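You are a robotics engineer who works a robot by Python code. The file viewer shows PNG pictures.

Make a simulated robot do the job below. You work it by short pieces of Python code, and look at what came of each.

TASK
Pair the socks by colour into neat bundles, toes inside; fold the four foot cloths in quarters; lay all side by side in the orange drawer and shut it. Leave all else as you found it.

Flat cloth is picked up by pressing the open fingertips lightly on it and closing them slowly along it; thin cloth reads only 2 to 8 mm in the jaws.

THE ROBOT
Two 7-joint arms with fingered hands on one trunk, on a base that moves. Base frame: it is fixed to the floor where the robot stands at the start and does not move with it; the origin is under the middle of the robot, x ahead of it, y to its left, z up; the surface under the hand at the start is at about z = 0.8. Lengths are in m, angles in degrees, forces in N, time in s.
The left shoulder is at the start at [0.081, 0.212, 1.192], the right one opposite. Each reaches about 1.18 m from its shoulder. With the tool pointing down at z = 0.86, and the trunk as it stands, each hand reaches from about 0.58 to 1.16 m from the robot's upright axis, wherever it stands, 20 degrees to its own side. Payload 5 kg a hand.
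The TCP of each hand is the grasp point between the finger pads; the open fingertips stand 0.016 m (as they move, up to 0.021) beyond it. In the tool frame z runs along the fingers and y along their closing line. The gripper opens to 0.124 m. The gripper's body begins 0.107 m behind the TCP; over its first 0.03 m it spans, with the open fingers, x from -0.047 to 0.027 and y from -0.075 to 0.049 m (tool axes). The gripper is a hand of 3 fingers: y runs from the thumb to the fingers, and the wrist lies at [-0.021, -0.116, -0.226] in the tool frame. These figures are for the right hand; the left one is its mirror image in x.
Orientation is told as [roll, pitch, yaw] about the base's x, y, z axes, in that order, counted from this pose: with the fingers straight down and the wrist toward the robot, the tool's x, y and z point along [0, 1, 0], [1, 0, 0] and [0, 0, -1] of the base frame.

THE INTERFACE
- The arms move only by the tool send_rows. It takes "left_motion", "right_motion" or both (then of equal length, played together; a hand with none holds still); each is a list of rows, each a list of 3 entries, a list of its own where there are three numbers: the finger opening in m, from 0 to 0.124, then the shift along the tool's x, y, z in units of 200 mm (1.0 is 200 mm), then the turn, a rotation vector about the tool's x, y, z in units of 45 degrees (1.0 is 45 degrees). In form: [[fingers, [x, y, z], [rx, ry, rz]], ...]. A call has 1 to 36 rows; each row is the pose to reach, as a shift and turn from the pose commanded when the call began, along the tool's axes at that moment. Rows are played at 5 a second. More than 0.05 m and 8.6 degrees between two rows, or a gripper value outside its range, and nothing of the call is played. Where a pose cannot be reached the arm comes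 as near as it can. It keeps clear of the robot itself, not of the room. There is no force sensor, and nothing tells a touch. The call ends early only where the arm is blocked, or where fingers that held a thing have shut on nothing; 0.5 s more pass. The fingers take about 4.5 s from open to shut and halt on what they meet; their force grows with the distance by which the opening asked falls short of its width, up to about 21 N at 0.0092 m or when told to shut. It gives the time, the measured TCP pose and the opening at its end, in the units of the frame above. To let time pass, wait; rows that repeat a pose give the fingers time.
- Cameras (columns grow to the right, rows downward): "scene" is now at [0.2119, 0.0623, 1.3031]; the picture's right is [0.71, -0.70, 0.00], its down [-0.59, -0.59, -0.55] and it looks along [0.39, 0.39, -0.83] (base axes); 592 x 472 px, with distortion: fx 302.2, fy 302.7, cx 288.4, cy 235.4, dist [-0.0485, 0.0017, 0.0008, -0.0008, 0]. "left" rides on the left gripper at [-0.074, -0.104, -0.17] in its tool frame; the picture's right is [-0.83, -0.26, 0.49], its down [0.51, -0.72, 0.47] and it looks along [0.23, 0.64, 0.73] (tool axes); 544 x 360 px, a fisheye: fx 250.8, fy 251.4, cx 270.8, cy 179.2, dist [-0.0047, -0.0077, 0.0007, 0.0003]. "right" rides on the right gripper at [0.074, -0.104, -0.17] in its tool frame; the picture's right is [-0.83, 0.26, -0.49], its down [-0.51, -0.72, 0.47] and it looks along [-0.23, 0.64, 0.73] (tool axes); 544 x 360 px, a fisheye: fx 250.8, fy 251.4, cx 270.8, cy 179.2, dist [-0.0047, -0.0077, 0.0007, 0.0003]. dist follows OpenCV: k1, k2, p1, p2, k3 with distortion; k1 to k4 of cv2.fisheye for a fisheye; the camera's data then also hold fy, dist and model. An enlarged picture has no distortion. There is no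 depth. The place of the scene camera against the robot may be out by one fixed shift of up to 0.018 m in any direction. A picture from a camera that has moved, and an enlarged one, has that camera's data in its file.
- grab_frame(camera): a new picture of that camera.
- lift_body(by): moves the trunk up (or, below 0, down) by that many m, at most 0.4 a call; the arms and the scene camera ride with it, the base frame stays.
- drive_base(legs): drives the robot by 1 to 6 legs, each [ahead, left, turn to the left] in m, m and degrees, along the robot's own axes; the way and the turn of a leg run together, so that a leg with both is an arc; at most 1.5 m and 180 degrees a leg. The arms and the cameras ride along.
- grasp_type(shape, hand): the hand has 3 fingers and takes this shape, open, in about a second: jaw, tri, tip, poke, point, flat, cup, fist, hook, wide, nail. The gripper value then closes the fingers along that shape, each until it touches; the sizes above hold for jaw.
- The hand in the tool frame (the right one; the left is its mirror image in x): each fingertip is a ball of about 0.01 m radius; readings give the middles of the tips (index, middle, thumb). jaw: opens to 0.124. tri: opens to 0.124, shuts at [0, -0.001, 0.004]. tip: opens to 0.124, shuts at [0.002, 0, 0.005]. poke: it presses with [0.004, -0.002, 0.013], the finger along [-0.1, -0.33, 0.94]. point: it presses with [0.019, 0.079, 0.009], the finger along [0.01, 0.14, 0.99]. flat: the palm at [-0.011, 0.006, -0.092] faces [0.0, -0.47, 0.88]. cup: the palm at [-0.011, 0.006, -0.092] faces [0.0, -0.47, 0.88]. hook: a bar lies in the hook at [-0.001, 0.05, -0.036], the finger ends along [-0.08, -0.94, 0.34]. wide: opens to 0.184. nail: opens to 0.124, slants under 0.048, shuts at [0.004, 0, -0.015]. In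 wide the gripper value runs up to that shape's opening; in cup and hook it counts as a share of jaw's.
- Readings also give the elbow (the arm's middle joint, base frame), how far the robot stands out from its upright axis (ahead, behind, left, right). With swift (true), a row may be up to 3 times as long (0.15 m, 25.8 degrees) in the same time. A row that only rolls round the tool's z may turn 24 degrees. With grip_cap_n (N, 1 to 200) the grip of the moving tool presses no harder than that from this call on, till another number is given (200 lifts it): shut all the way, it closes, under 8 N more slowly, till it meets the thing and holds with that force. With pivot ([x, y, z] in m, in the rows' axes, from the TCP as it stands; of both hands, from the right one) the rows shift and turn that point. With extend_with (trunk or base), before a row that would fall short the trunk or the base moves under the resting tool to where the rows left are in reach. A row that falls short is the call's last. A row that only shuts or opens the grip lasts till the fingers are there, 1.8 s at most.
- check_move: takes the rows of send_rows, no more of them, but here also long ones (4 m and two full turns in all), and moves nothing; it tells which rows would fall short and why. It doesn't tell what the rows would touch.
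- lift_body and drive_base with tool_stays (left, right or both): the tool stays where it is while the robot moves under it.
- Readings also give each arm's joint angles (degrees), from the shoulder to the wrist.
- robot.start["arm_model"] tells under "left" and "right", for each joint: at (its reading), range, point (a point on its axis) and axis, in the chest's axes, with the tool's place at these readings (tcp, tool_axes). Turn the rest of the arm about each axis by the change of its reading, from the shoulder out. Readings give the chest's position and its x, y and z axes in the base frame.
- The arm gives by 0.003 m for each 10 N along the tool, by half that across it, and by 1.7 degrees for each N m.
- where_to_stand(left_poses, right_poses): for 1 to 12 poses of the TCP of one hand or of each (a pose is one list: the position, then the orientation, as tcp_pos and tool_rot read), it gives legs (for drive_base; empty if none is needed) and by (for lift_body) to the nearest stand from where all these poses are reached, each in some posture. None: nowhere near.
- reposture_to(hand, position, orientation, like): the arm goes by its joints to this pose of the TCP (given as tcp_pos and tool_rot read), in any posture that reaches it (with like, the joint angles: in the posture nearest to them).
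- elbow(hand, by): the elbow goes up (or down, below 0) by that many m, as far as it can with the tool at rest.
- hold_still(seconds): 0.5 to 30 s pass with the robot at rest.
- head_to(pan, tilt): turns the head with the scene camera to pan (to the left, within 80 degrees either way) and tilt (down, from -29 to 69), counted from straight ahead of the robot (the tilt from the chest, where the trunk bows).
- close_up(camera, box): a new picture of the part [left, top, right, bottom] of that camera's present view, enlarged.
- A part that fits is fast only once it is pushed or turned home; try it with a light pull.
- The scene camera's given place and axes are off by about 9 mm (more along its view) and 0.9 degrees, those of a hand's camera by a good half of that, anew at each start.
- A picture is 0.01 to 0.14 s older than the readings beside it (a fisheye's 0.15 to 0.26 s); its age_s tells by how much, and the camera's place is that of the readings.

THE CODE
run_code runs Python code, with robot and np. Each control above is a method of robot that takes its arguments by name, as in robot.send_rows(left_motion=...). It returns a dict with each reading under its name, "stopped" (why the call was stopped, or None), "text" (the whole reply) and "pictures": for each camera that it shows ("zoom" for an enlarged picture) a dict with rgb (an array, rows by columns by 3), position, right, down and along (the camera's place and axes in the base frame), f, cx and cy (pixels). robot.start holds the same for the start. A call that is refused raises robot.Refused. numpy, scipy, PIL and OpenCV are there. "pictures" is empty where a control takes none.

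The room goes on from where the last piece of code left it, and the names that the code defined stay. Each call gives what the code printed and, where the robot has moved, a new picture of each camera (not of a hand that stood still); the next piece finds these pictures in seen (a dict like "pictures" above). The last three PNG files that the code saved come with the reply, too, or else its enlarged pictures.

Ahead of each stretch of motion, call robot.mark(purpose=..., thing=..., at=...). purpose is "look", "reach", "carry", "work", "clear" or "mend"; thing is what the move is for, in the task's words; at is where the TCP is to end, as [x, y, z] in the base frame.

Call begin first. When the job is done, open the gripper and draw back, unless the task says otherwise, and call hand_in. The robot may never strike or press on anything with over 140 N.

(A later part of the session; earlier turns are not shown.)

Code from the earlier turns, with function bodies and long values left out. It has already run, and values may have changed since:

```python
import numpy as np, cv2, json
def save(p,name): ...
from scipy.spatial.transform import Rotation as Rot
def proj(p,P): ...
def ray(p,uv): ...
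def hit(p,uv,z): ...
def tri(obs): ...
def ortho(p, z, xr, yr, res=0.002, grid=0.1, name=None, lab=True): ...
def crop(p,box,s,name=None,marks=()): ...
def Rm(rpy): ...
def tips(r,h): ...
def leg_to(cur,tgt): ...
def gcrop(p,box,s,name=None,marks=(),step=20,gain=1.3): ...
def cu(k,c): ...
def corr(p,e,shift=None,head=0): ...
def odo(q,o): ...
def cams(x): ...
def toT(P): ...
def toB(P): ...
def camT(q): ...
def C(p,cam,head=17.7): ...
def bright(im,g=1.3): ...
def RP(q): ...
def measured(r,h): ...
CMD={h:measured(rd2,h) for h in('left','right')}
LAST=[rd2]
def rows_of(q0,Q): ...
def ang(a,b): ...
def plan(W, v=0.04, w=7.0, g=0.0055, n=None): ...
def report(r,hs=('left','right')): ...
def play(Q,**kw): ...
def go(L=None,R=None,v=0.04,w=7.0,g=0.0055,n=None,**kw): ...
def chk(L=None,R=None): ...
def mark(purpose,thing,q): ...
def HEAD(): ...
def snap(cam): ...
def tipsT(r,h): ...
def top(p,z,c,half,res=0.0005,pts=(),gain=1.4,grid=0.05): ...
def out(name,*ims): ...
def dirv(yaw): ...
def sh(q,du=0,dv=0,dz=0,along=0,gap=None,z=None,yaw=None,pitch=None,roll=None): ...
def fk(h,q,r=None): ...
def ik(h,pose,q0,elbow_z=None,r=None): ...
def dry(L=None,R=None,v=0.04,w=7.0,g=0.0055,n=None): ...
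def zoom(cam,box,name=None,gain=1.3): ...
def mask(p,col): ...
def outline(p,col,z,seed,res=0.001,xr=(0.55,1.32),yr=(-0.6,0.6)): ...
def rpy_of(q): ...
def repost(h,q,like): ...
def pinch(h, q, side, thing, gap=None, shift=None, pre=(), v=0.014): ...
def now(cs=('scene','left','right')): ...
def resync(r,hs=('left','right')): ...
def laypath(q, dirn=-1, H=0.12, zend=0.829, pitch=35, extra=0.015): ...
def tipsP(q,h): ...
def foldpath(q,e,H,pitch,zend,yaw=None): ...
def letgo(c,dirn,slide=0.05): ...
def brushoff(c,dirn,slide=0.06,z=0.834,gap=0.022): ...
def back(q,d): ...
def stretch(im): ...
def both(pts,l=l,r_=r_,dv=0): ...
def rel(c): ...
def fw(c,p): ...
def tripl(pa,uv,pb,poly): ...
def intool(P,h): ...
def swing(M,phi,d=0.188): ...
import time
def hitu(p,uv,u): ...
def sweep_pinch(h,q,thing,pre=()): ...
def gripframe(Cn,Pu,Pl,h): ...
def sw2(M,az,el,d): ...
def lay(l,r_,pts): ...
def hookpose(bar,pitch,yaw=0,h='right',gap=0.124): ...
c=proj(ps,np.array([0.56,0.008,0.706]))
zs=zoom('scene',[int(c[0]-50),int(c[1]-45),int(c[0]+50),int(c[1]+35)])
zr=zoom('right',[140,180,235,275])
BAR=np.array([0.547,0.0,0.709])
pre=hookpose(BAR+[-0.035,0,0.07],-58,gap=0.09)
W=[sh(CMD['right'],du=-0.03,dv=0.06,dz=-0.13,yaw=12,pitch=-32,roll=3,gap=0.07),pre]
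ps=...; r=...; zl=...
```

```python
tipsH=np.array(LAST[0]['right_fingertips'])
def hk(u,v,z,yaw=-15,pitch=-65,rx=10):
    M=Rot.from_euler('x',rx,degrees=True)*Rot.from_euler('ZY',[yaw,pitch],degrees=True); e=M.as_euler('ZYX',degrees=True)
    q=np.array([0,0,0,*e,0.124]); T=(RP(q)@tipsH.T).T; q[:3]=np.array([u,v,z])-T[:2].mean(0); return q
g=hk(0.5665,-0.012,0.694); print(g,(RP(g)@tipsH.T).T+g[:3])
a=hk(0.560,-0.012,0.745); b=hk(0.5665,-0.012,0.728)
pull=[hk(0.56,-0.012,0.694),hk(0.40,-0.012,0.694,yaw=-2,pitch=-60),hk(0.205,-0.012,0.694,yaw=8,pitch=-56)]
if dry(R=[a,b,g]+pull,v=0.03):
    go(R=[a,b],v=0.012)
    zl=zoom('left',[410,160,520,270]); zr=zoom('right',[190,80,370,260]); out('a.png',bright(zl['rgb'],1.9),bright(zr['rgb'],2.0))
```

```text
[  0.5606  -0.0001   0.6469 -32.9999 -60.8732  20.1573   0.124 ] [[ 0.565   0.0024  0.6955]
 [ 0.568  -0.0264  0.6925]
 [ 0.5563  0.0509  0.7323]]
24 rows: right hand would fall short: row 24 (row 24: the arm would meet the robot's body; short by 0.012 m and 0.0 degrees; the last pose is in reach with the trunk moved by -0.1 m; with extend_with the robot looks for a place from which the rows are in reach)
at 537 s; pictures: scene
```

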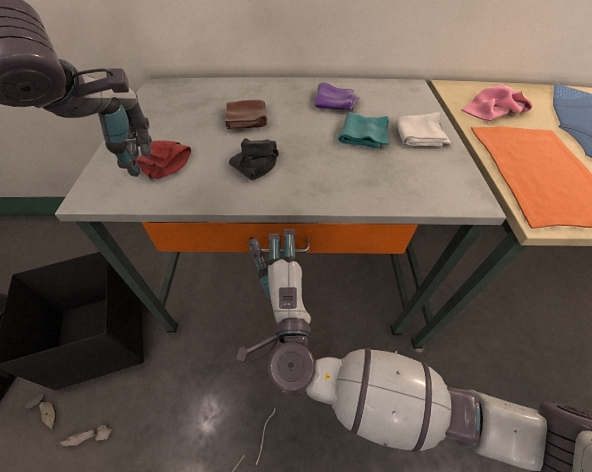

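```python
go(R=[a,b],v=0.012)
zl=zoom('left',[410,160,520,270]); zr=zoom('right',[190,80,370,260]); out('a.png',bright(zl['rgb'],1.9),bright(zr['rgb'],2.0))
print(tipsT(LAST[0],'right'))
```

```text
right t=538.2 pos [0.5613 0.0001 0.6803] ypr [-32.8 -60.9  20. ] gap 0.0401 err mm [ 0.7  0.3 -0.6] tip bottoms [0.7178 0.7146 0.7565]
[[ 0.5645  0.0038  0.7278]
 [ 0.5666 -0.0251  0.7246]
 [ 0.5554  0.0519  0.7665]]
at 538 s; pictures: scene, right, a.png
```

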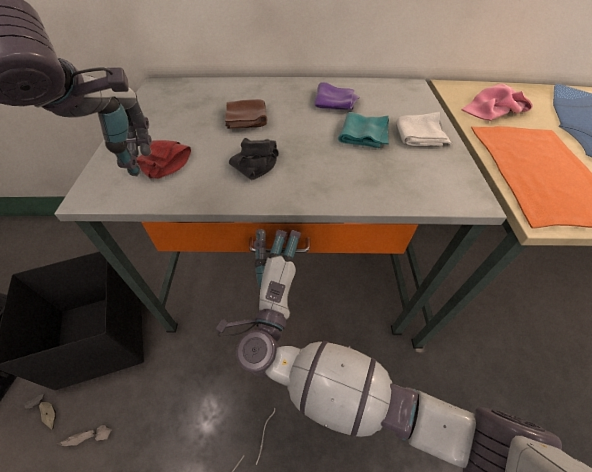

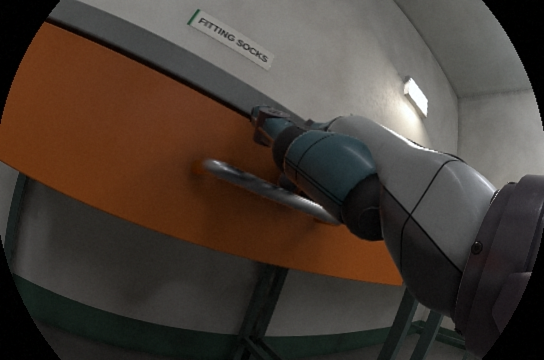

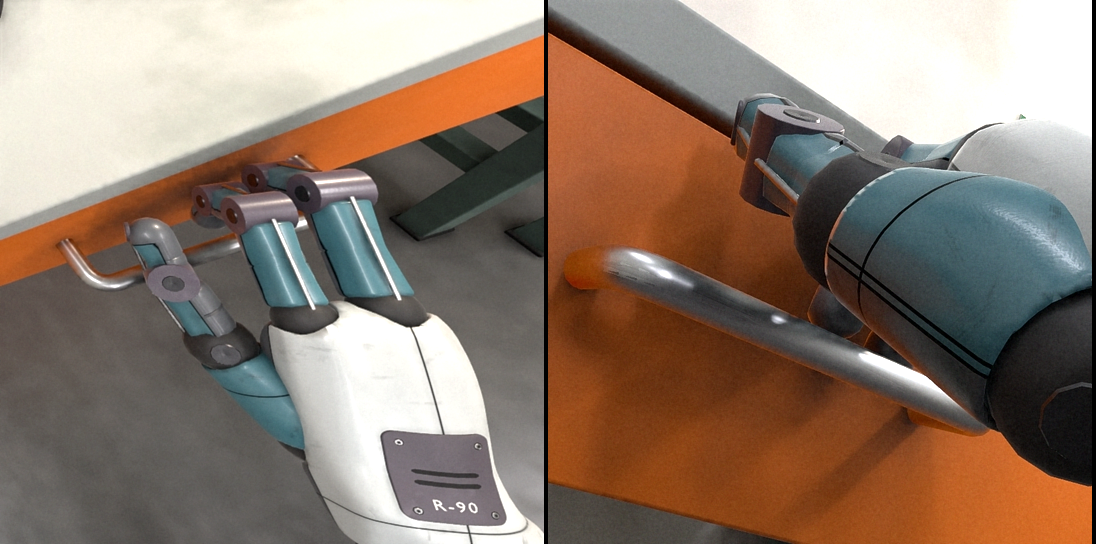

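```python
g=hk(0.5645,-0.012,0.695)
go(R=[g],v=0.01); print(tipsT(LAST[0],'right'))
W=[hk(0.555,-0.012,0.695),hk(0.535,-0.012,0.695,yaw=-14),hk(0.41,-0.012,0.695,yaw=-4,pitch=-62)]
mark('work','orange drawer',hk(0.22,-0.012,0.695)); go(R=W,v=[0.005,0.009,0.018]); print(tipsT(LAST[0],'right'))
zl=zoom('left',[300,140,540,350],'a.png',1.9)
```

```text
right t=539.5 pos [ 0.5596 -0.0003  0.6495] ypr [-32.9 -60.8  20.1] gap 0.0401 err mm [ 1.  -0.2  1.6] tip bottoms [0.687  0.6841 0.7259]
[[ 0.5628  0.0032  0.697 ]
 [ 0.5644 -0.0246  0.6941]
 [ 0.5549  0.0506  0.7359]]
right t=542.4 pos [0.4051 0.0005 0.6491] ypr [-20.3 -58.9  18.5] gap 0.0398 err mm [4.1 1.8 1. ] tip bottoms [0.6874 0.6812 0.725 ]
[[ 0.4093  0.0047  0.6974]
 [ 0.4153 -0.0215  0.6912]
 [ 0.3935  0.0498  0.735 ]]
at 542 s; pictures: scene, right, a.png
```

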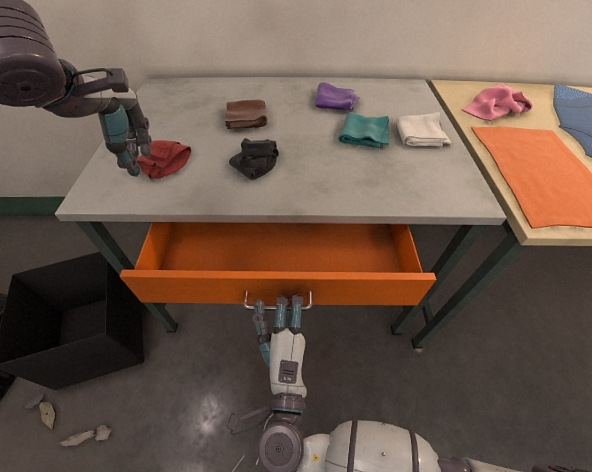

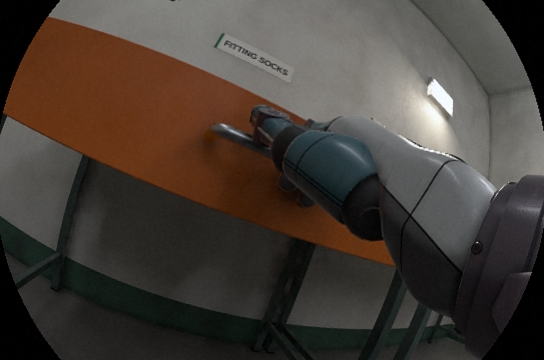

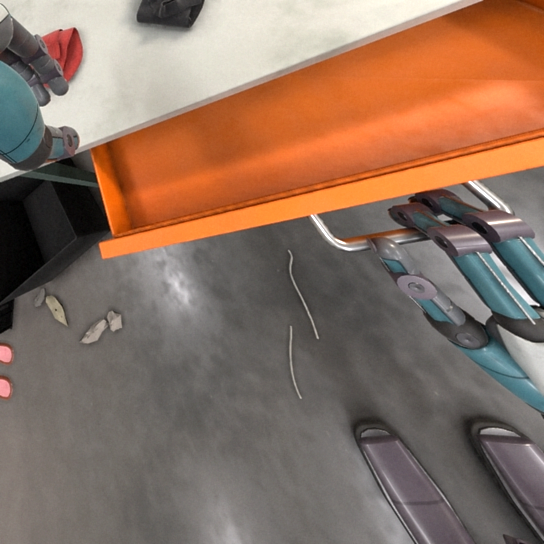

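```python
for u,yw in ((0.315,-1),(0.27,1)):
    r=go(R=[hk(u,-0.012,0.695,yaw=yw,pitch=-61)],v=0.016); e=measured(r,'right')[0]-CMD['right'][0]
    if e>0.007: break
    break
print(tipsT(LAST[0],'right')); ps=snap('scene'); zl=zoom('left',[250,130,540,360],'a.png',1.9)
```

```text
right t=544.0 pos [0.3094 0.0002 0.6488] ypr [-16.7 -58.4  17.7] gap 0.0398 err mm [4.3 1.9 0.6] tip bottoms [0.6862 0.6817 0.7247]
[[ 0.3132  0.0035  0.6962]
 [ 0.321  -0.0221  0.6917]
 [ 0.2961  0.0492  0.7347]]
at 544 s; pictures: scene, right, a.png
```

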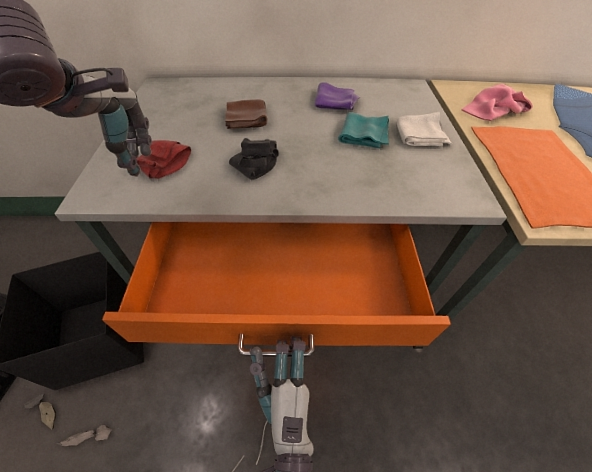

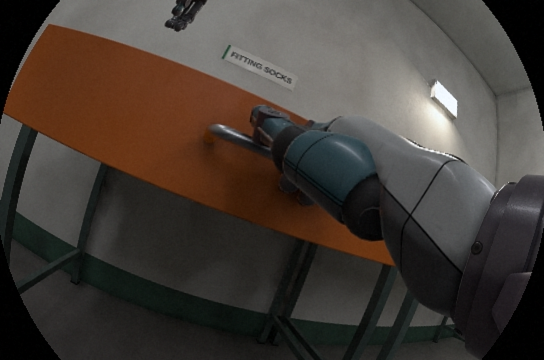

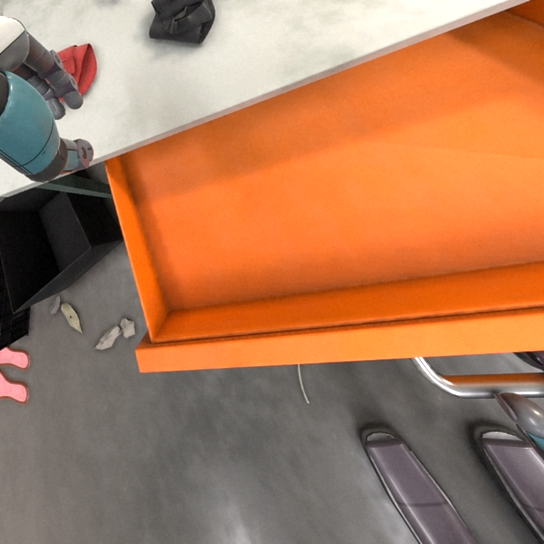

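```python
for u,yw in ((0.27,2),(0.225,6)):
    W=[hk(u,-0.012,0.695,yaw=yw,pitch=-59)]
    if not dry(R=W): break
    r=go(R=W,v=0.011); e=measured(r,'right')[0]-CMD['right'][0]
    if e>0.007: break
print(tipsT(LAST[0],'right')); ps=snap('scene'); zl=zoom('left',[250,130,540,360],'a.png',1.7)
```

```text
2 rows: every row is in reach
right t=545.4 pos [ 0.2629 -0.0002  0.6493] ypr [-13.1 -57.3  17.4] gap 0.0401 err mm [4.6 2.1 0.8] tip bottoms [0.6873 0.6813 0.7256]
2 rows: every row is in reach
!! time: 547.2
left_tcp_pos: [0.3775, 0.6589, 0.9719]
left_tool_rot: [0.0, 0.0, 21.7]
left_finger_gap: 0.0334
left_shape: jaw
left_fingertips: [[-0.0083, 0.0253, 0.0044], [0.0154, 0.0276, 0.0047], [0.0001, -0.0285, 0.0032]]
left_joint angles: [119.0, 65.7, -88.0, 125.0, 56.3, -74.9, 67.2]
left_elbow: [-0.0949, 0.899, 1.1911]
right_tcp_pos: [0.1551, 0.3118, 0.6488]
right_tool_rot: [15.5, -53.7, 8.5]
right_finger_gap: 0.0389
right_shape: hook
right_fingertips: [[0.0123, 0.0411, -0.0214], [-0.0139, 0.0438, -0.0134], [0.0617, 0.0591, -0.0515]]
right_joint angles: [31.4, 37.0, -86.8, 117.1, -89.6, -84.5, 109.1]
right_elbow: [0.04, -0.2193, 0.7909]
right joints allow a turn about the tool's z of: [11
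STOPPED stopped in row 5 (right hand): the arm was blocked; the commanded pose is now the measured one
time: 547.2
left_tcp_pos: [0.3775, 0.6589, 0.9719]
left_tool_rot: [0.0, 0.0, 21.7]
left_finger_gap: 0.0334
left_shape: jaw
left_fingertips: [[-0.0083, 0.0253, 0.0044], [0.0154, 0.0276, 0.0047], [0.0001, -0.0285, 0.0032]]
left_joint angles: [119.0, 65.7, -88.0, 125.0, 56.3, -74.9, 67.2]
left_elbow: [-0.0949, 0.899, 1.1911]
right_tcp_pos: [0.1551, 0.3118, 0.6488]
right_tool_rot: [15.5, -53.7, 8.5]
right_finger_gap: 0.0389
right_shape: hook
right_fingertips: [[0.0123, 0.0411, -0.0214], [-0.0139, 0.
right t=547.2 pos [ 0.2492 -0.0007  0.6488] ypr [ -9.2 -53.7  15.5] gap 0.0389 err mm [35.9  2.4  0.5] tip bottoms [0.6861 0.6795 0.7256]
Traceback (most recent call last):
  File "code206", line 4, in <module>
    r=go(R=W,v=0.011); e=measured(r,'right')[0]-CMD['right'][0]
  File "code10", line 54, in go
    return play(plan(W,v,w,g,n),**kw)
  File "code10", line 50, in play
    raise RuntimeError('stopped')
RuntimeError: stopped
at 547 s; pictures: scene, right
```

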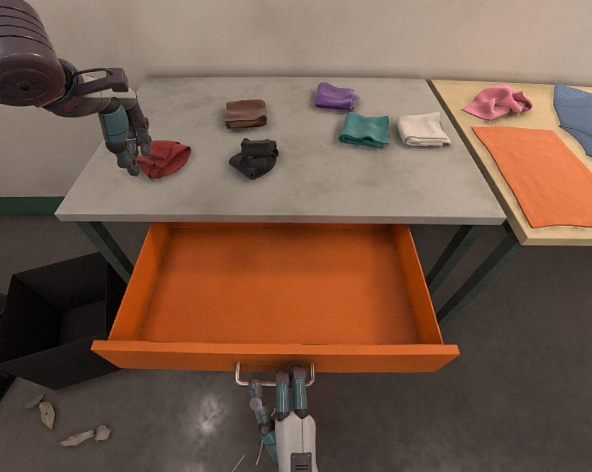

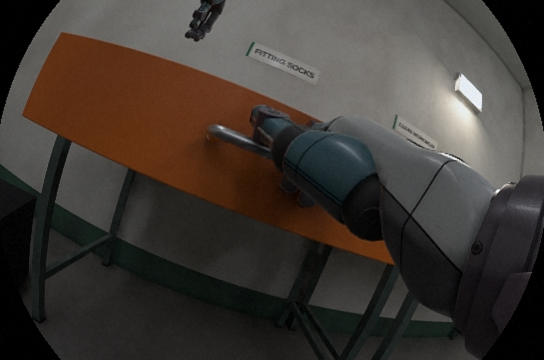

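```python
print(tipsT(LAST[0],'right'),CMD['right'])
zs=zoom('scene',[215,335,335,425]); zl=zoom('left',[330,250,470,360]); out('a.png',bright(zs['rgb'],1.7),bright(zl['rgb'],1.7))
ps=snap('scene'); pl=snap('left'); out('b.png',top(ps,0.765,(0.45,0.0),(0.27,0.38),0.001,gain=1.5),top(ps,0.655,(0.45,0.0),(0.27,0.38),0.001,gain=1.5))
```

```text
[[ 0.2552  0.0046  0.6961]
 [ 0.2648 -0.0204  0.6895]
 [ 0.2384  0.0473  0.7356]] [  0.2492  -0.0007   0.6488  -9.2    -53.7     15.5      0.124 ]
at 547 s; pictures: a.png, b.png
```

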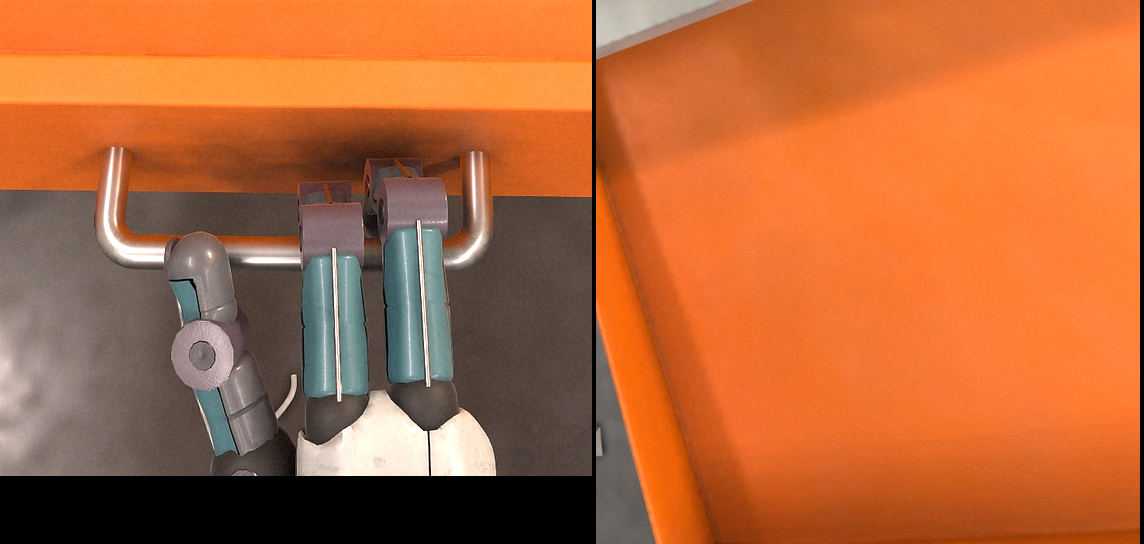

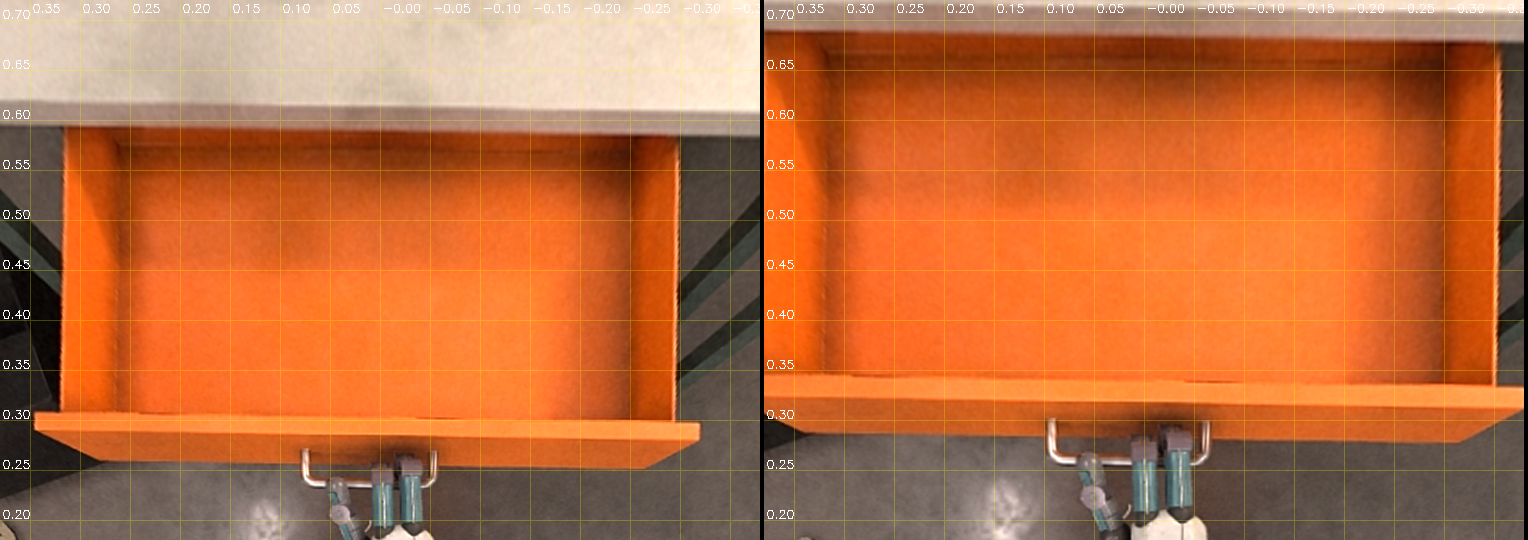

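```python
print('bar',hit(zs,(260,252),0.709),'roots',hit(zs,(119,152),0.709),hit(zs,(475,156),0.709))
zl=zoom('left',[290,270,400,360]); zs2=zoom('scene',[80,205,220,375]); out('a.png',stretch(zs2['rgb']),stretch(zl['rgb']),bright(snap('left')['rgb'],1.6))
```

```text
bar [0.2482 0.0255 0.709 ] roots [0.2843 0.0822 0.709 ] [ 0.2822 -0.0573  0.709 ]
at 547 s; pictures: a.png
```

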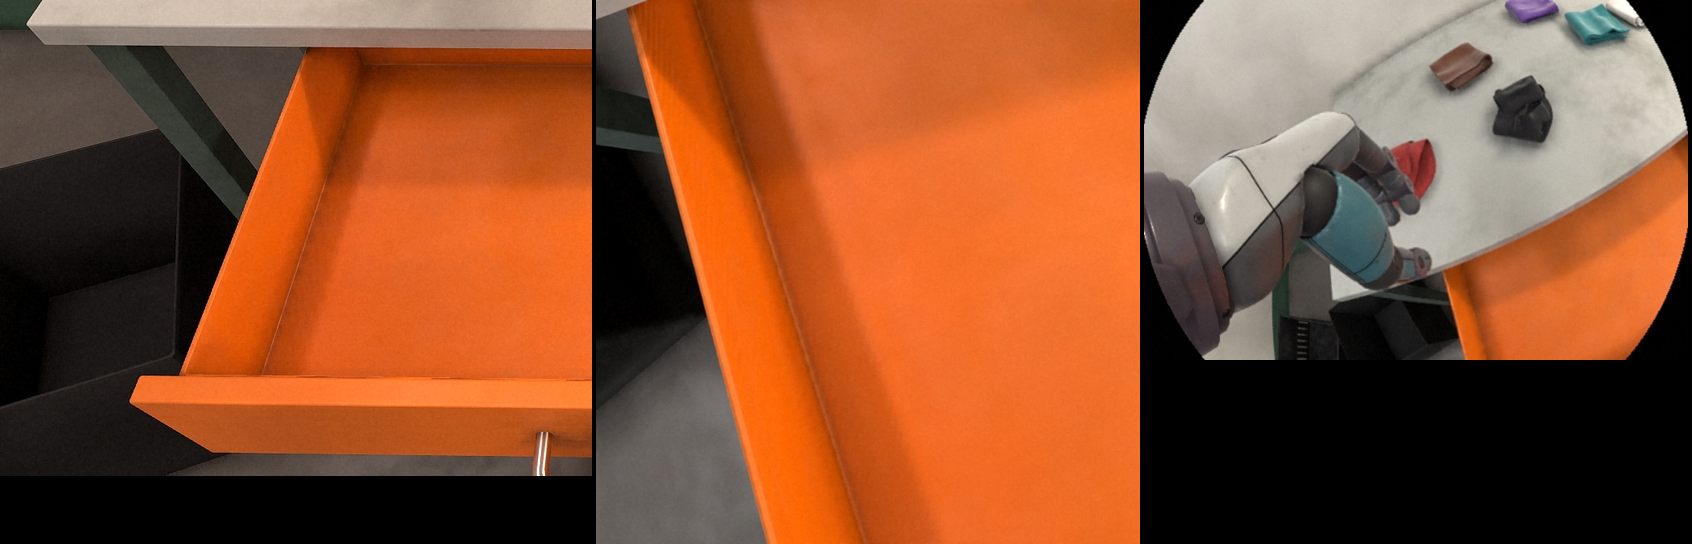

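```python
for uv in ((110,30),(185,280),(258,510)): print('floor-left',tripl(zl,uv,zs2,[(361,66),(262,377)]))
for uv in ((52,40),(118,300),(175,510)): print('walltop-left',tripl(zl,uv,zs2,[(308,48),(185,376)]))
W=[hk(0.2625,-0.010,0.70,yaw=-6,pitch=-61),hk(0.264,-0.010,0.718,yaw=-11,pitch=-63),hk(0.262,-0.010,0.745,yaw=-11,pitch=-62),hk(0.262,-0.03,0.83,yaw=0,pitch=-48,rx=5),np.array([0.40,-0.12,0.90,0,-22,0,0.124])]
if dry(R=W,v=[0.01,0.01,0.014,0.03,0.04]):
    mark('clear','orange drawer',W[-1]); go(R=W,v=[0.01,0.01,0.014,0.03,0.04])
    r=robot.grasp_type(shape='jaw',hand='right'); LAST[0]=r; CMD['right'][6]=0.124; print(r['right_finger_gap'],r['right_joint angles'])
```

```text
floor-left (array([0.584 , 0.3064, 0.6788]), 2.9)
floor-left (array([0.4733, 0.3142, 0.664 ]), 0.9)
floor-left (array([0.3938, 0.3159, 0.6613]), 0.5)
walltop-left (array([0.564 , 0.3063, 0.7765]), 0.9)
walltop-left (array([0.4717, 0.3141, 0.764 ]), 0.8)
walltop-left (array([0.4132, 0.3149, 0.7634]), 0.9)
16 rows: right hand would fall short: row 11, 12, 13, 14, 15, 16 (row 11: joint 4 at its end (1 is at the shoulder); short by 0.01 m and 2.0 degrees; the last pose is in reach with the trunk moved by 0.1 m; with extend_with the robot looks for a place from which the rows are in reach)
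at 547 s; pictures: scene
```

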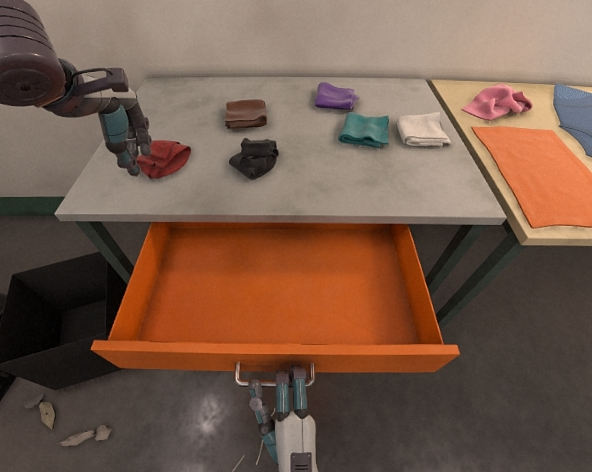

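```python
W=[hk(0.2625,-0.010,0.70,yaw=-6,pitch=-61),hk(0.264,-0.010,0.718,yaw=-11,pitch=-63),hk(0.262,-0.010,0.745,yaw=-11,pitch=-62),hk(0.285,0.01,0.865,yaw=-4,pitch=-61,rx=5),np.array([0.46,-0.03,0.89,0,-48,0,0.124]),np.array([0.70,-0.17,0.93,-8,-18,0,0.124])]
W[3]=hk(0.268,0.005,0.85,yaw=-6,pitch=-62,rx=6)
vv=[0.01,0.01,0.014,0.03,0.045,0.045]
if dry(R=W,v=vv):
    mark('clear','orange drawer',W[-1]); go(R=W,v=vv)
    r=robot.grasp_type(shape='jaw',hand='right'); LAST[0]=r; CMD['right'][6]=0.124; print(r['right_finger_gap'],r['right_joint angles'])
```

```text
23 rows: every row is in reach
!! time: 552.9
left_tcp_pos: [0.3773, 0.6588, 0.9722]
left_tool_rot: [0.0, 0.0, 21.7]
left_finger_gap: 0.0334
left_shape: jaw
left_fingertips: [[-0.0083, 0.0253, 0.0044], [0.0154, 0.0276, 0.0047], [0.0001, -0.0285, 0.0032]]
left_joint angles: [118.9, 65.7, -88.1, 125.0, 56.2, -74.8, 67.2]
left_elbow: [-0.0949, 0.899, 1.1911]
right_tcp_pos: [0.6271, 0.2872, 0.9393]
right_tool_rot: [0.5, -19.2, 10.2]
right_finger_gap: 0.0401
right_shape: hook
right_fingertips: [[0.0119, 0.0419, -0.0199], [-0.014, 0.0471, -0.0124], [0.0617, 0.0591, -0.0515]]
right_joint angles: [74.0, 37.9, -41.7, 116.2, 14.0, -85.4, 54.0]
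right_elbow: [0.3111, -0.1471, 0.9309]
right joints allow a turn about the tool's z of: [100
right t=552.9 pos [ 0.6914 -0.1676  0.9393] ypr [ -7.5 -19.2   0.5] gap 0.0401 err mm [-8.6  2.4  9.3] tip bottoms [0.962  0.9564 0.9979]
Traceback (most recent call last):
  File "code210", line 5, in <module>
    mark('clear','orange drawer',W[-1]); go(R=W,v=vv)
                                         ~~^^^^^^^^^^
  File "code10", line 54, in go
    return play(plan(W,v,w,g,n),**kw)
  File "code10", line 50, in play
    raise RuntimeError('stopped')
RuntimeError: stopped
at 553 s; pictures: scene, right
```

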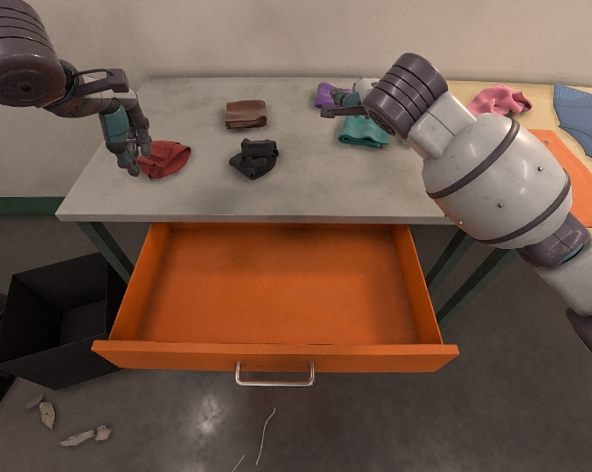

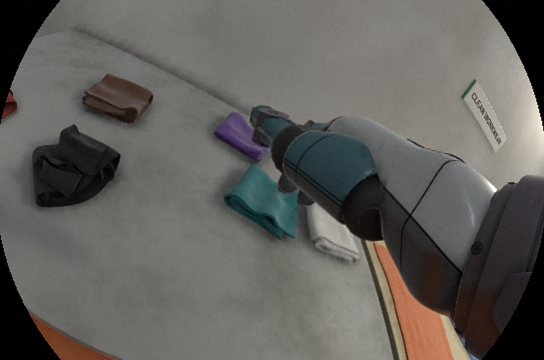

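```python
print(LAST[0]['stopped']); print(LAST[0]['text'][560:])
r=robot.grasp_type(shape='jaw',hand='right'); resync(r,['right']); CMD['right'][6]=0.124; print(CMD['right'],r['right_finger_gap'],r['right_joint angles'],toT(np.array(r['right_elbow'])))
pr=snap('right'); zl=zoom('left',[350,0,520,100]); out('a.png',bright(pr['rgb'],1.7))
```

```text
None
: [74.0, 37.9, -41.7, 116.2, 14.0, -85.4, 54.0]
right_elbow: [0.3111, -0.1471, 0.9309]
right joints allow a turn about the tool's z of: [100.0, -240.0]
trunk travel left (down, up): [-0.39, 0.174]
robot x, y, heading: [-0.1882, 0.2006, 18.0]
stands out: [0.88, 0.27, 0.71, 0.58]
chest position: [-0.132, 0.2208, 1.2056]
chest axes: [[0.8204, 0.2685, -0.5049], [-0.311, 0.9504, 0.0], [0.4798, 0.157, 0.8632]]
head pan, tilt: [0.0, 52.1]
[  0.6913  -0.1669   0.9395  -7.5    -19.3      0.5      0.124 ] 0.1164 [74.0, 37.9, -41.8, 116.2, 13.9, -85.4, 54.0] [ 0.2594 -0.4847  0.93  ]
at 554 s; pictures: scene, right, a.png
```

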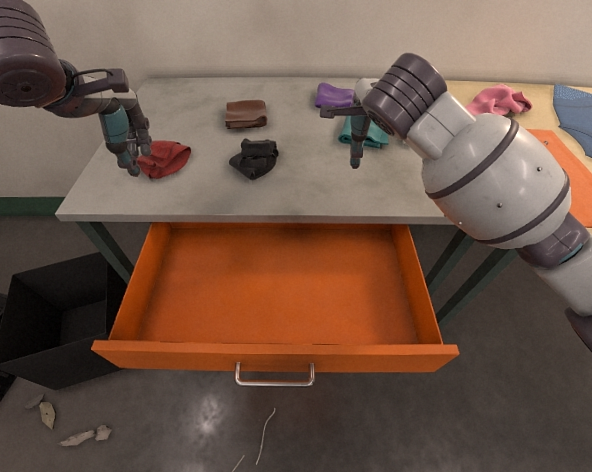

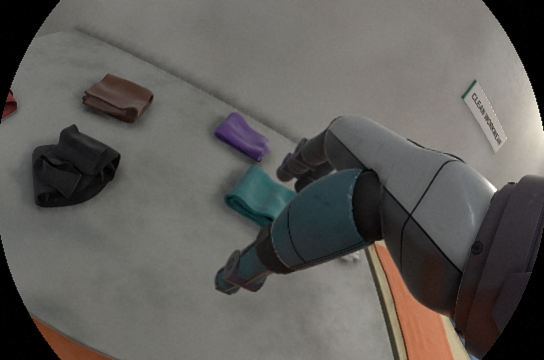

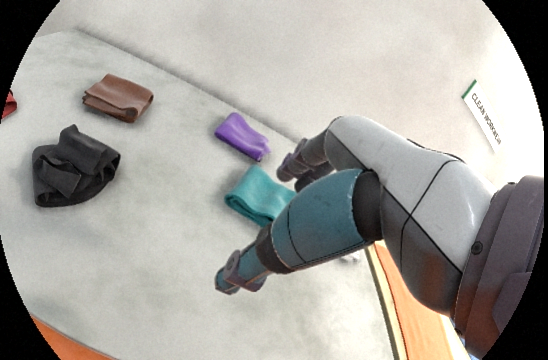

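```python
mark('reach','teal foot cloth',[0.85,-0.225,0.83])
r=robot.elbow(hand='right',by=0.17); resync(r,['right']); print(r['right_joint angles'],toT(np.array(r['right_elbow'])))
def ft(F,Th,v,yaw=0,dg=0):
    # pose from finger-tip centre F=(u,z) and thumb-tip centre Th=(u,z), in the vertical plane along yaw through (F_u, v)
    d=np.hypot(F[0]-Th[0],F[1]-Th[1]); p=-np.degrees(np.arctan2(F[1]-Th[1],F[0]-Th[0])+np.arctan(0.002/d)); g=d-0.022
    q=np.array([F[0],v,F[1],yaw,p,0,max(g+dg,0)]); q[:3]-=RP(q)@np.array([0,g/2+0.0105,0.005]); return q
q=ft((0.893,0.826),(0.805,0.8195),-0.228,yaw=-10); print(q,tipsP(q,'right'))
W=[sh(q,z=0.885,du=-0.01)]
if dry(R=W):
    go(R=W,v=0.035)
    zr=zoom('right',[150,120,400,355]); P=[(*p[:3],0.01) for p in tipsP(q,'right')]; zl=zoom('left',[400,0,520,80])
    out('a.png',bright(zr['rgb'],1.7),top(zr,0.818,(0.89,-0.24),0.12,0.0005,gain=1.7,pts=P),top(zl,0.818,(0.89,-0.24),0.12,0.0005,gain=1.7,pts=P))
```

```text
[102.8, 49.8, -79.0, 116.3, 24.2, -77.3, 78.5] [ 0.2911 -0.5524  1.0999]
[  0.8498  -0.2204   0.8268 -10.      -5.5228   0.       0.0662] [array([ 0.8948, -0.2202,  0.827 ,  0.009 ]), array([ 0.8906, -0.2438,  0.827 ,  0.009 ]), array([ 0.8069, -0.2128,  0.8186,  0.009 ])]
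11 rows: every row is in reach
right t=558.5 pos [ 0.8405 -0.2207  0.8846] ypr [-9.9 -5.7  0.3] gap 0.0643 err mm [ 0.7 -0.3 -0.4] tip bottoms [0.8733 0.873  0.8662]
at 559 s; pictures: scene, right, a.png
```

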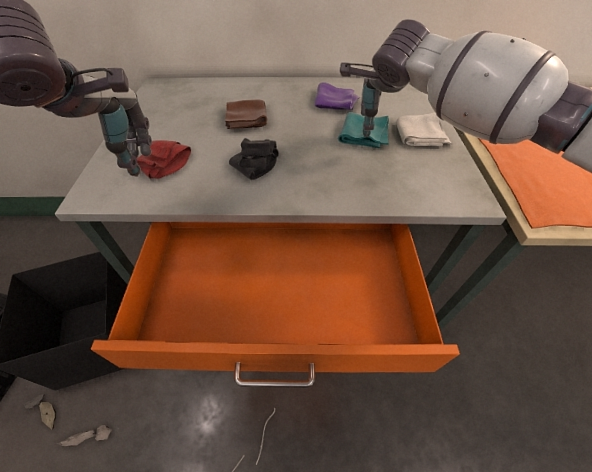

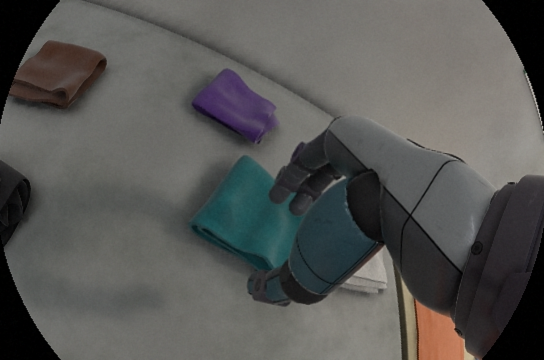

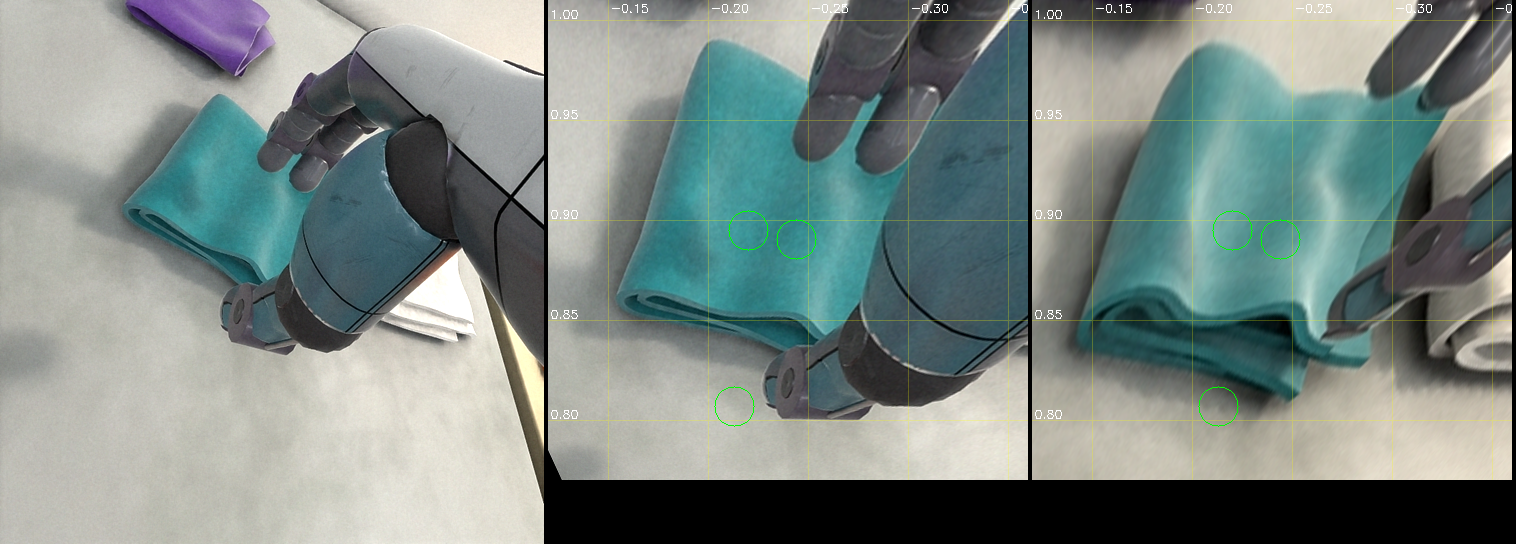

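```python
ZF=0.8255
q=ft((0.896,ZF),(0.808,0.819),-0.228,yaw=-12)
mark('reach','teal foot cloth',q); r=go(R=[sh(q,z=0.845),q],v=[0.02,0.008])
e=measured(r,'right')[2]-CMD['right'][2]
if 0.0003<e<0.004:
    W=[ft((0.87,ZF),(0.782,0.819),-0.222,yaw=-10),ft((0.70,ZF),(0.612,0.819),-0.17,yaw=1)]
    mark('carry','teal foot cloth',W[-1]); go(R=W,v=[0.012,0.024])
zr=zoom('right',[130,120,400,355]); P=[(*p[:3],0.01) for p in tipsP(CMD['right'],'right')]; zl=zoom('left',[440,40,540,150])
out('a.png',bright(zr['rgb'],1.7),top(zr,0.803,(0.68,-0.17),0.13,0.0005,gain=1.7,pts=P))
```

```text
right t=560.0 pos [ 0.854  -0.2185  0.8279] ypr [-12.1  -5.7   0.3] gap 0.0658 err mm [0.9 0.4 1.6] tip bottoms [0.8166 0.8163 0.8097]
right t=562.5 pos [ 0.6571 -0.1709  0.8272] ypr [ 0.8 -6.1  0. ] gap 0.0660 err mm [ 1.  -0.1  0.9] tip bottoms [0.8162 0.818  0.8087]
at 562 s; pictures: scene, right, a.png
```

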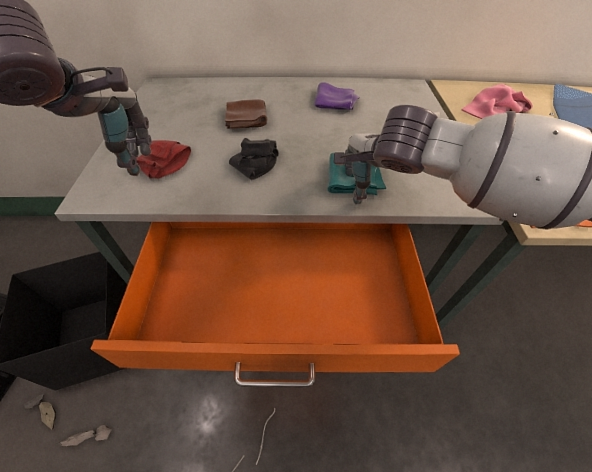

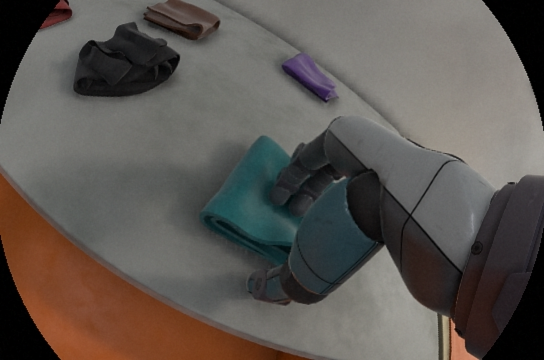

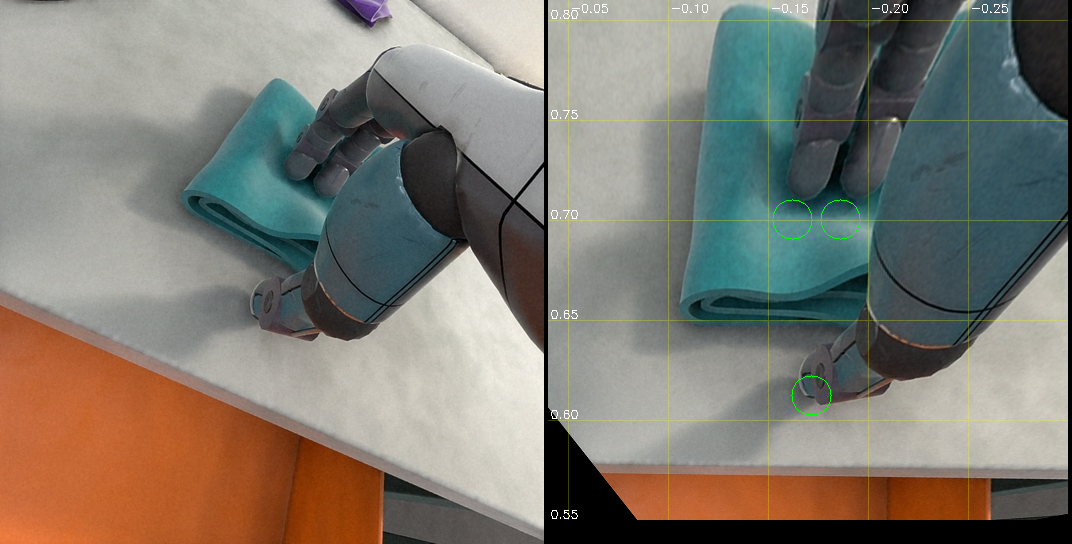

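```python
def edge_path(v,E=0.577,ZF=0.8255):
    return [ft((E+0.075,ZF),(E-0.013,0.819),v),ft((E+0.063,ZF),(E-0.015,0.793),v),ft((E+0.035,ZF),(E-0.015,0.789),v),ft((E+0.011,ZF+0.0005),(E-0.017,0.790),v),ft((E+0.004,ZF+0.002),(E-0.016,0.801),v)]
W=edge_path(-0.17); W+= [sh(W[-1],gap=0),sh(W[-1],gap=0)]; print(np.array(W).round(3))
if dry(R=W,n=[4,4,5,5,3,2,2]):
    mark('reach','teal foot cloth',W[-1]); r=go(R=W,n=[4,4,5,5,3,2,2],grip_cap_n=10); print(toT(np.array(r['right_elbow'])))
    zr=zoom('right',[130,100,400,355]); zl=snap('left'); out('a.png',bright(zr['rgb'],1.8),bright(zl['rgb'],1.7))
```

```text
[[  0.608  -0.17    0.826   0.     -5.523   0.      0.066]
 [  0.6    -0.17    0.813   0.    -23.976   0.      0.062]
 [  0.585  -0.17    0.811   0.    -37.98    0.      0.04 ]
 [  0.571  -0.17    0.811   0.    -54.636   0.      0.024]
 [  0.568  -0.17    0.817   0.    -56.405   0.      0.011]
 [  0.568  -0.17    0.817   0.    -56.405   0.      0.   ]
 [  0.568  -0.17    0.817   0.    -56.405   0.      0.   ]]
25 rows: every row is in reach
right t=568.5 pos [ 0.5685 -0.1696  0.8167] ypr [ -0.4 -56.1   0.7] gap 0.0163 err mm [ 0.5  0.4 -0.2] tip bottoms [0.8167 0.8195 0.7939]
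[ 0.1725 -0.5888  0.9808]
at 569 s; pictures: scene, right, a.png
```

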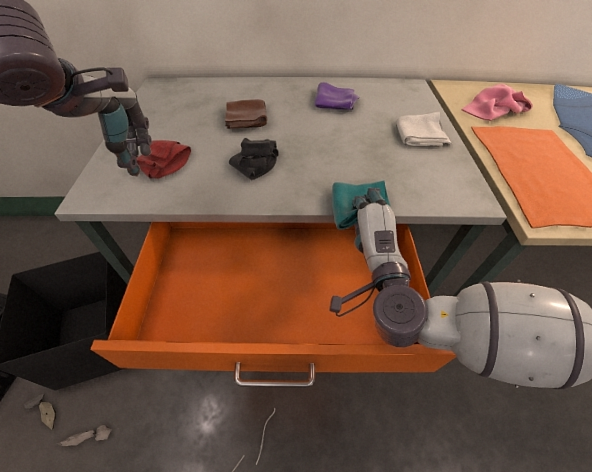

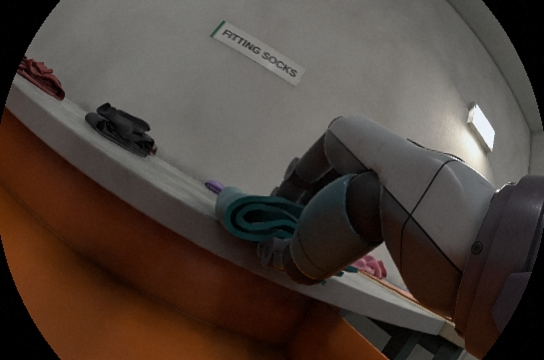

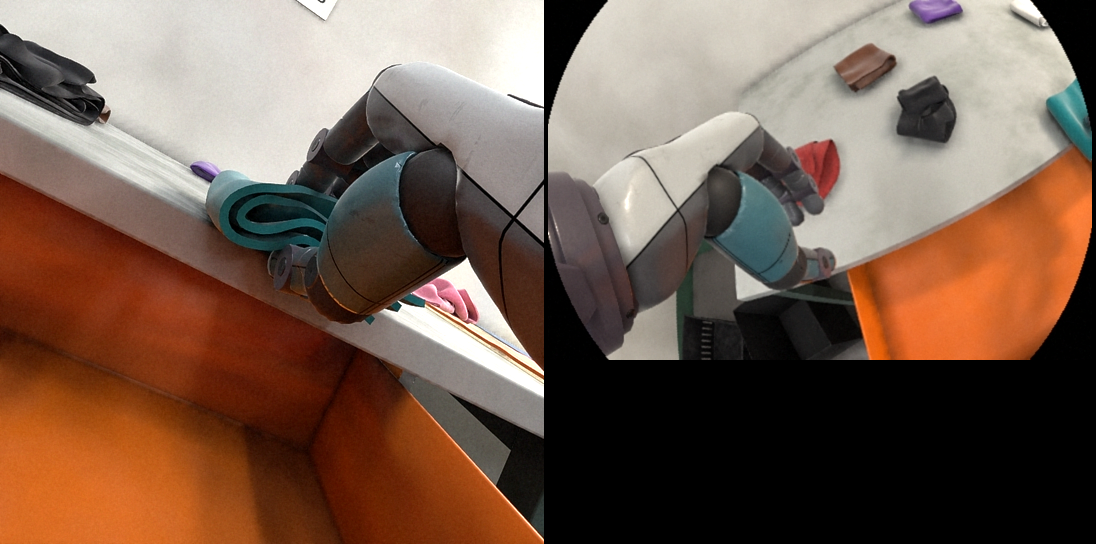

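```python
c=CMD['right'].copy()
W=[sh(c,du=-0.012,dz=0.012),np.array([0.49,-0.11,0.84,0,-54,0,0]),np.array([0.475,0.005,0.80,0,-47,0,0])]
if dry(R=W,v=0.02):
    mark('carry','teal foot cloth',[0.51,0.008,0.68]); r=go(R=W,v=[0.01,0.02,0.022]); print(toT(np.array(r['right_elbow'])))
    time.sleep(1); zr=zoom('right',[130,100,400,355]); zl=zoom('left',[410,150,544,290]); zs=zoom('scene',[215,190,345,320]); out('a.png',bright(zs['rgb'],1.6),bright(zr['rgb'],1.8),bright(zl['rgb'],1.7))
```

```text
12 rows: every row is in reach
right t=571.4 pos [0.4755 0.0053 0.8012] ypr [ -0.1 -46.9   0. ] gap 0.0161 err mm [0.5 0.3 1.2] tip bottoms [0.8001 0.8005 0.7795]
[ 0.2277 -0.4587  0.8771]
at 573 s; pictures: scene, right, a.png
```

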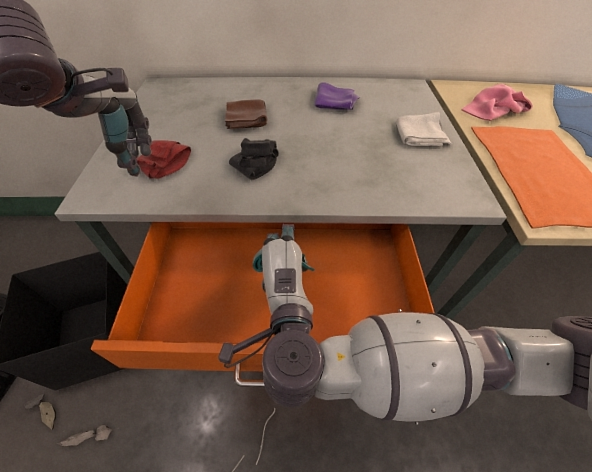

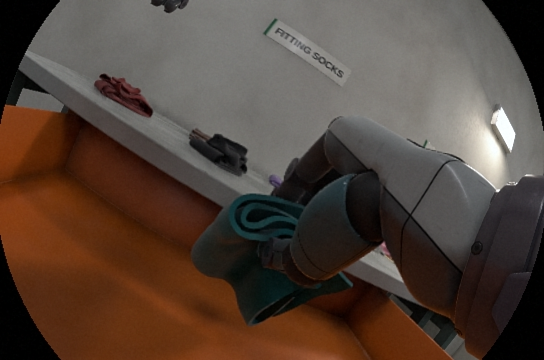

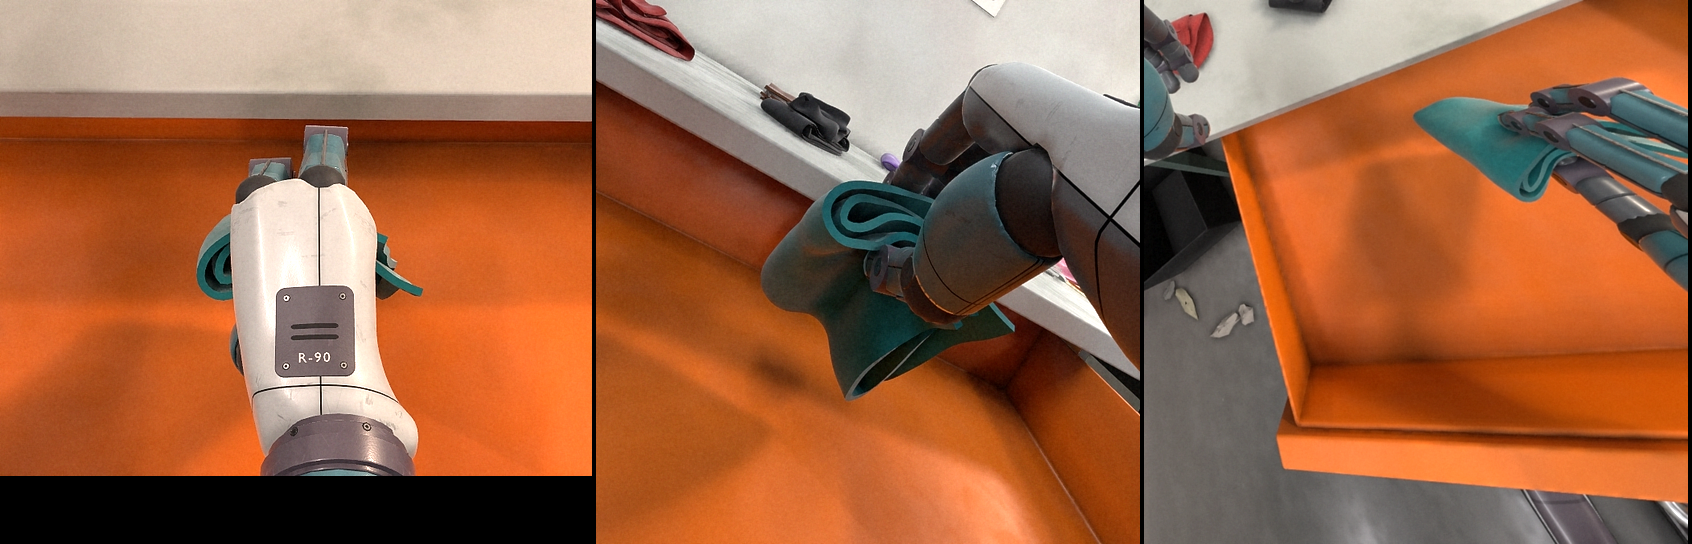

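```python
print('farleft',tri([(zr,(169,275)),(zl,(270,117))]))
gp=CMD['right'][:3]
for uv in ((254,398),(418,332)):
    d=ray(zr,uv); d/=np.linalg.norm(d)
    print([( (zr['position']+t*d).round(3), np.linalg.norm(zr['position']+t*d-gp).round(3)) for t in (0.22,0.26,0.29,0.31)])
print(LAST[0]['right_joint angles'])
r=robot.elbow(hand='right',by=0.2); LAST[0]=r; report(r,['right']); print(r['right_joint angles'],toT(np.array(r['right_elbow'])))
```

```text
farleft (array([0.528 , 0.0534, 0.7273]), [array([-1.5, -0.2]), array([ 0.8, -0.3])])
[(array([ 0.445, -0.007,  0.73 ]), np.float64(0.077)), (array([ 0.475, -0.023,  0.708]), np.float64(0.096)), (array([ 0.497, -0.035,  0.692]), np.float64(0.117)), (array([ 0.512, -0.043,  0.681]), np.float64(0.133))]
[(array([ 0.44 , -0.064,  0.8  ]), np.float64(0.077)), (array([ 0.469, -0.09 ,  0.792]), np.float64(0.096)), (array([ 0.491, -0.11 ,  0.785]), np.float64(0.117)), (array([ 0.505, -0.123,  0.781]), np.float64(0.133))]
[69.5, 35.6, -89.7, 129.0, -44.7, -92.8, 87.5]
right t=575.1 pos [0.4753 0.005  0.8009] ypr [ -0.1 -46.9   0.2] gap 0.0161 err mm [0.3 0.  0.9] tip bottoms [0.7998 0.8001 0.7792]
[106.9, 23.8, -129.2, 129.0, -22.4, -113.5, 119.2] [ 0.3992 -0.3757  1.069 ]
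at 575 s; pictures: scene
```

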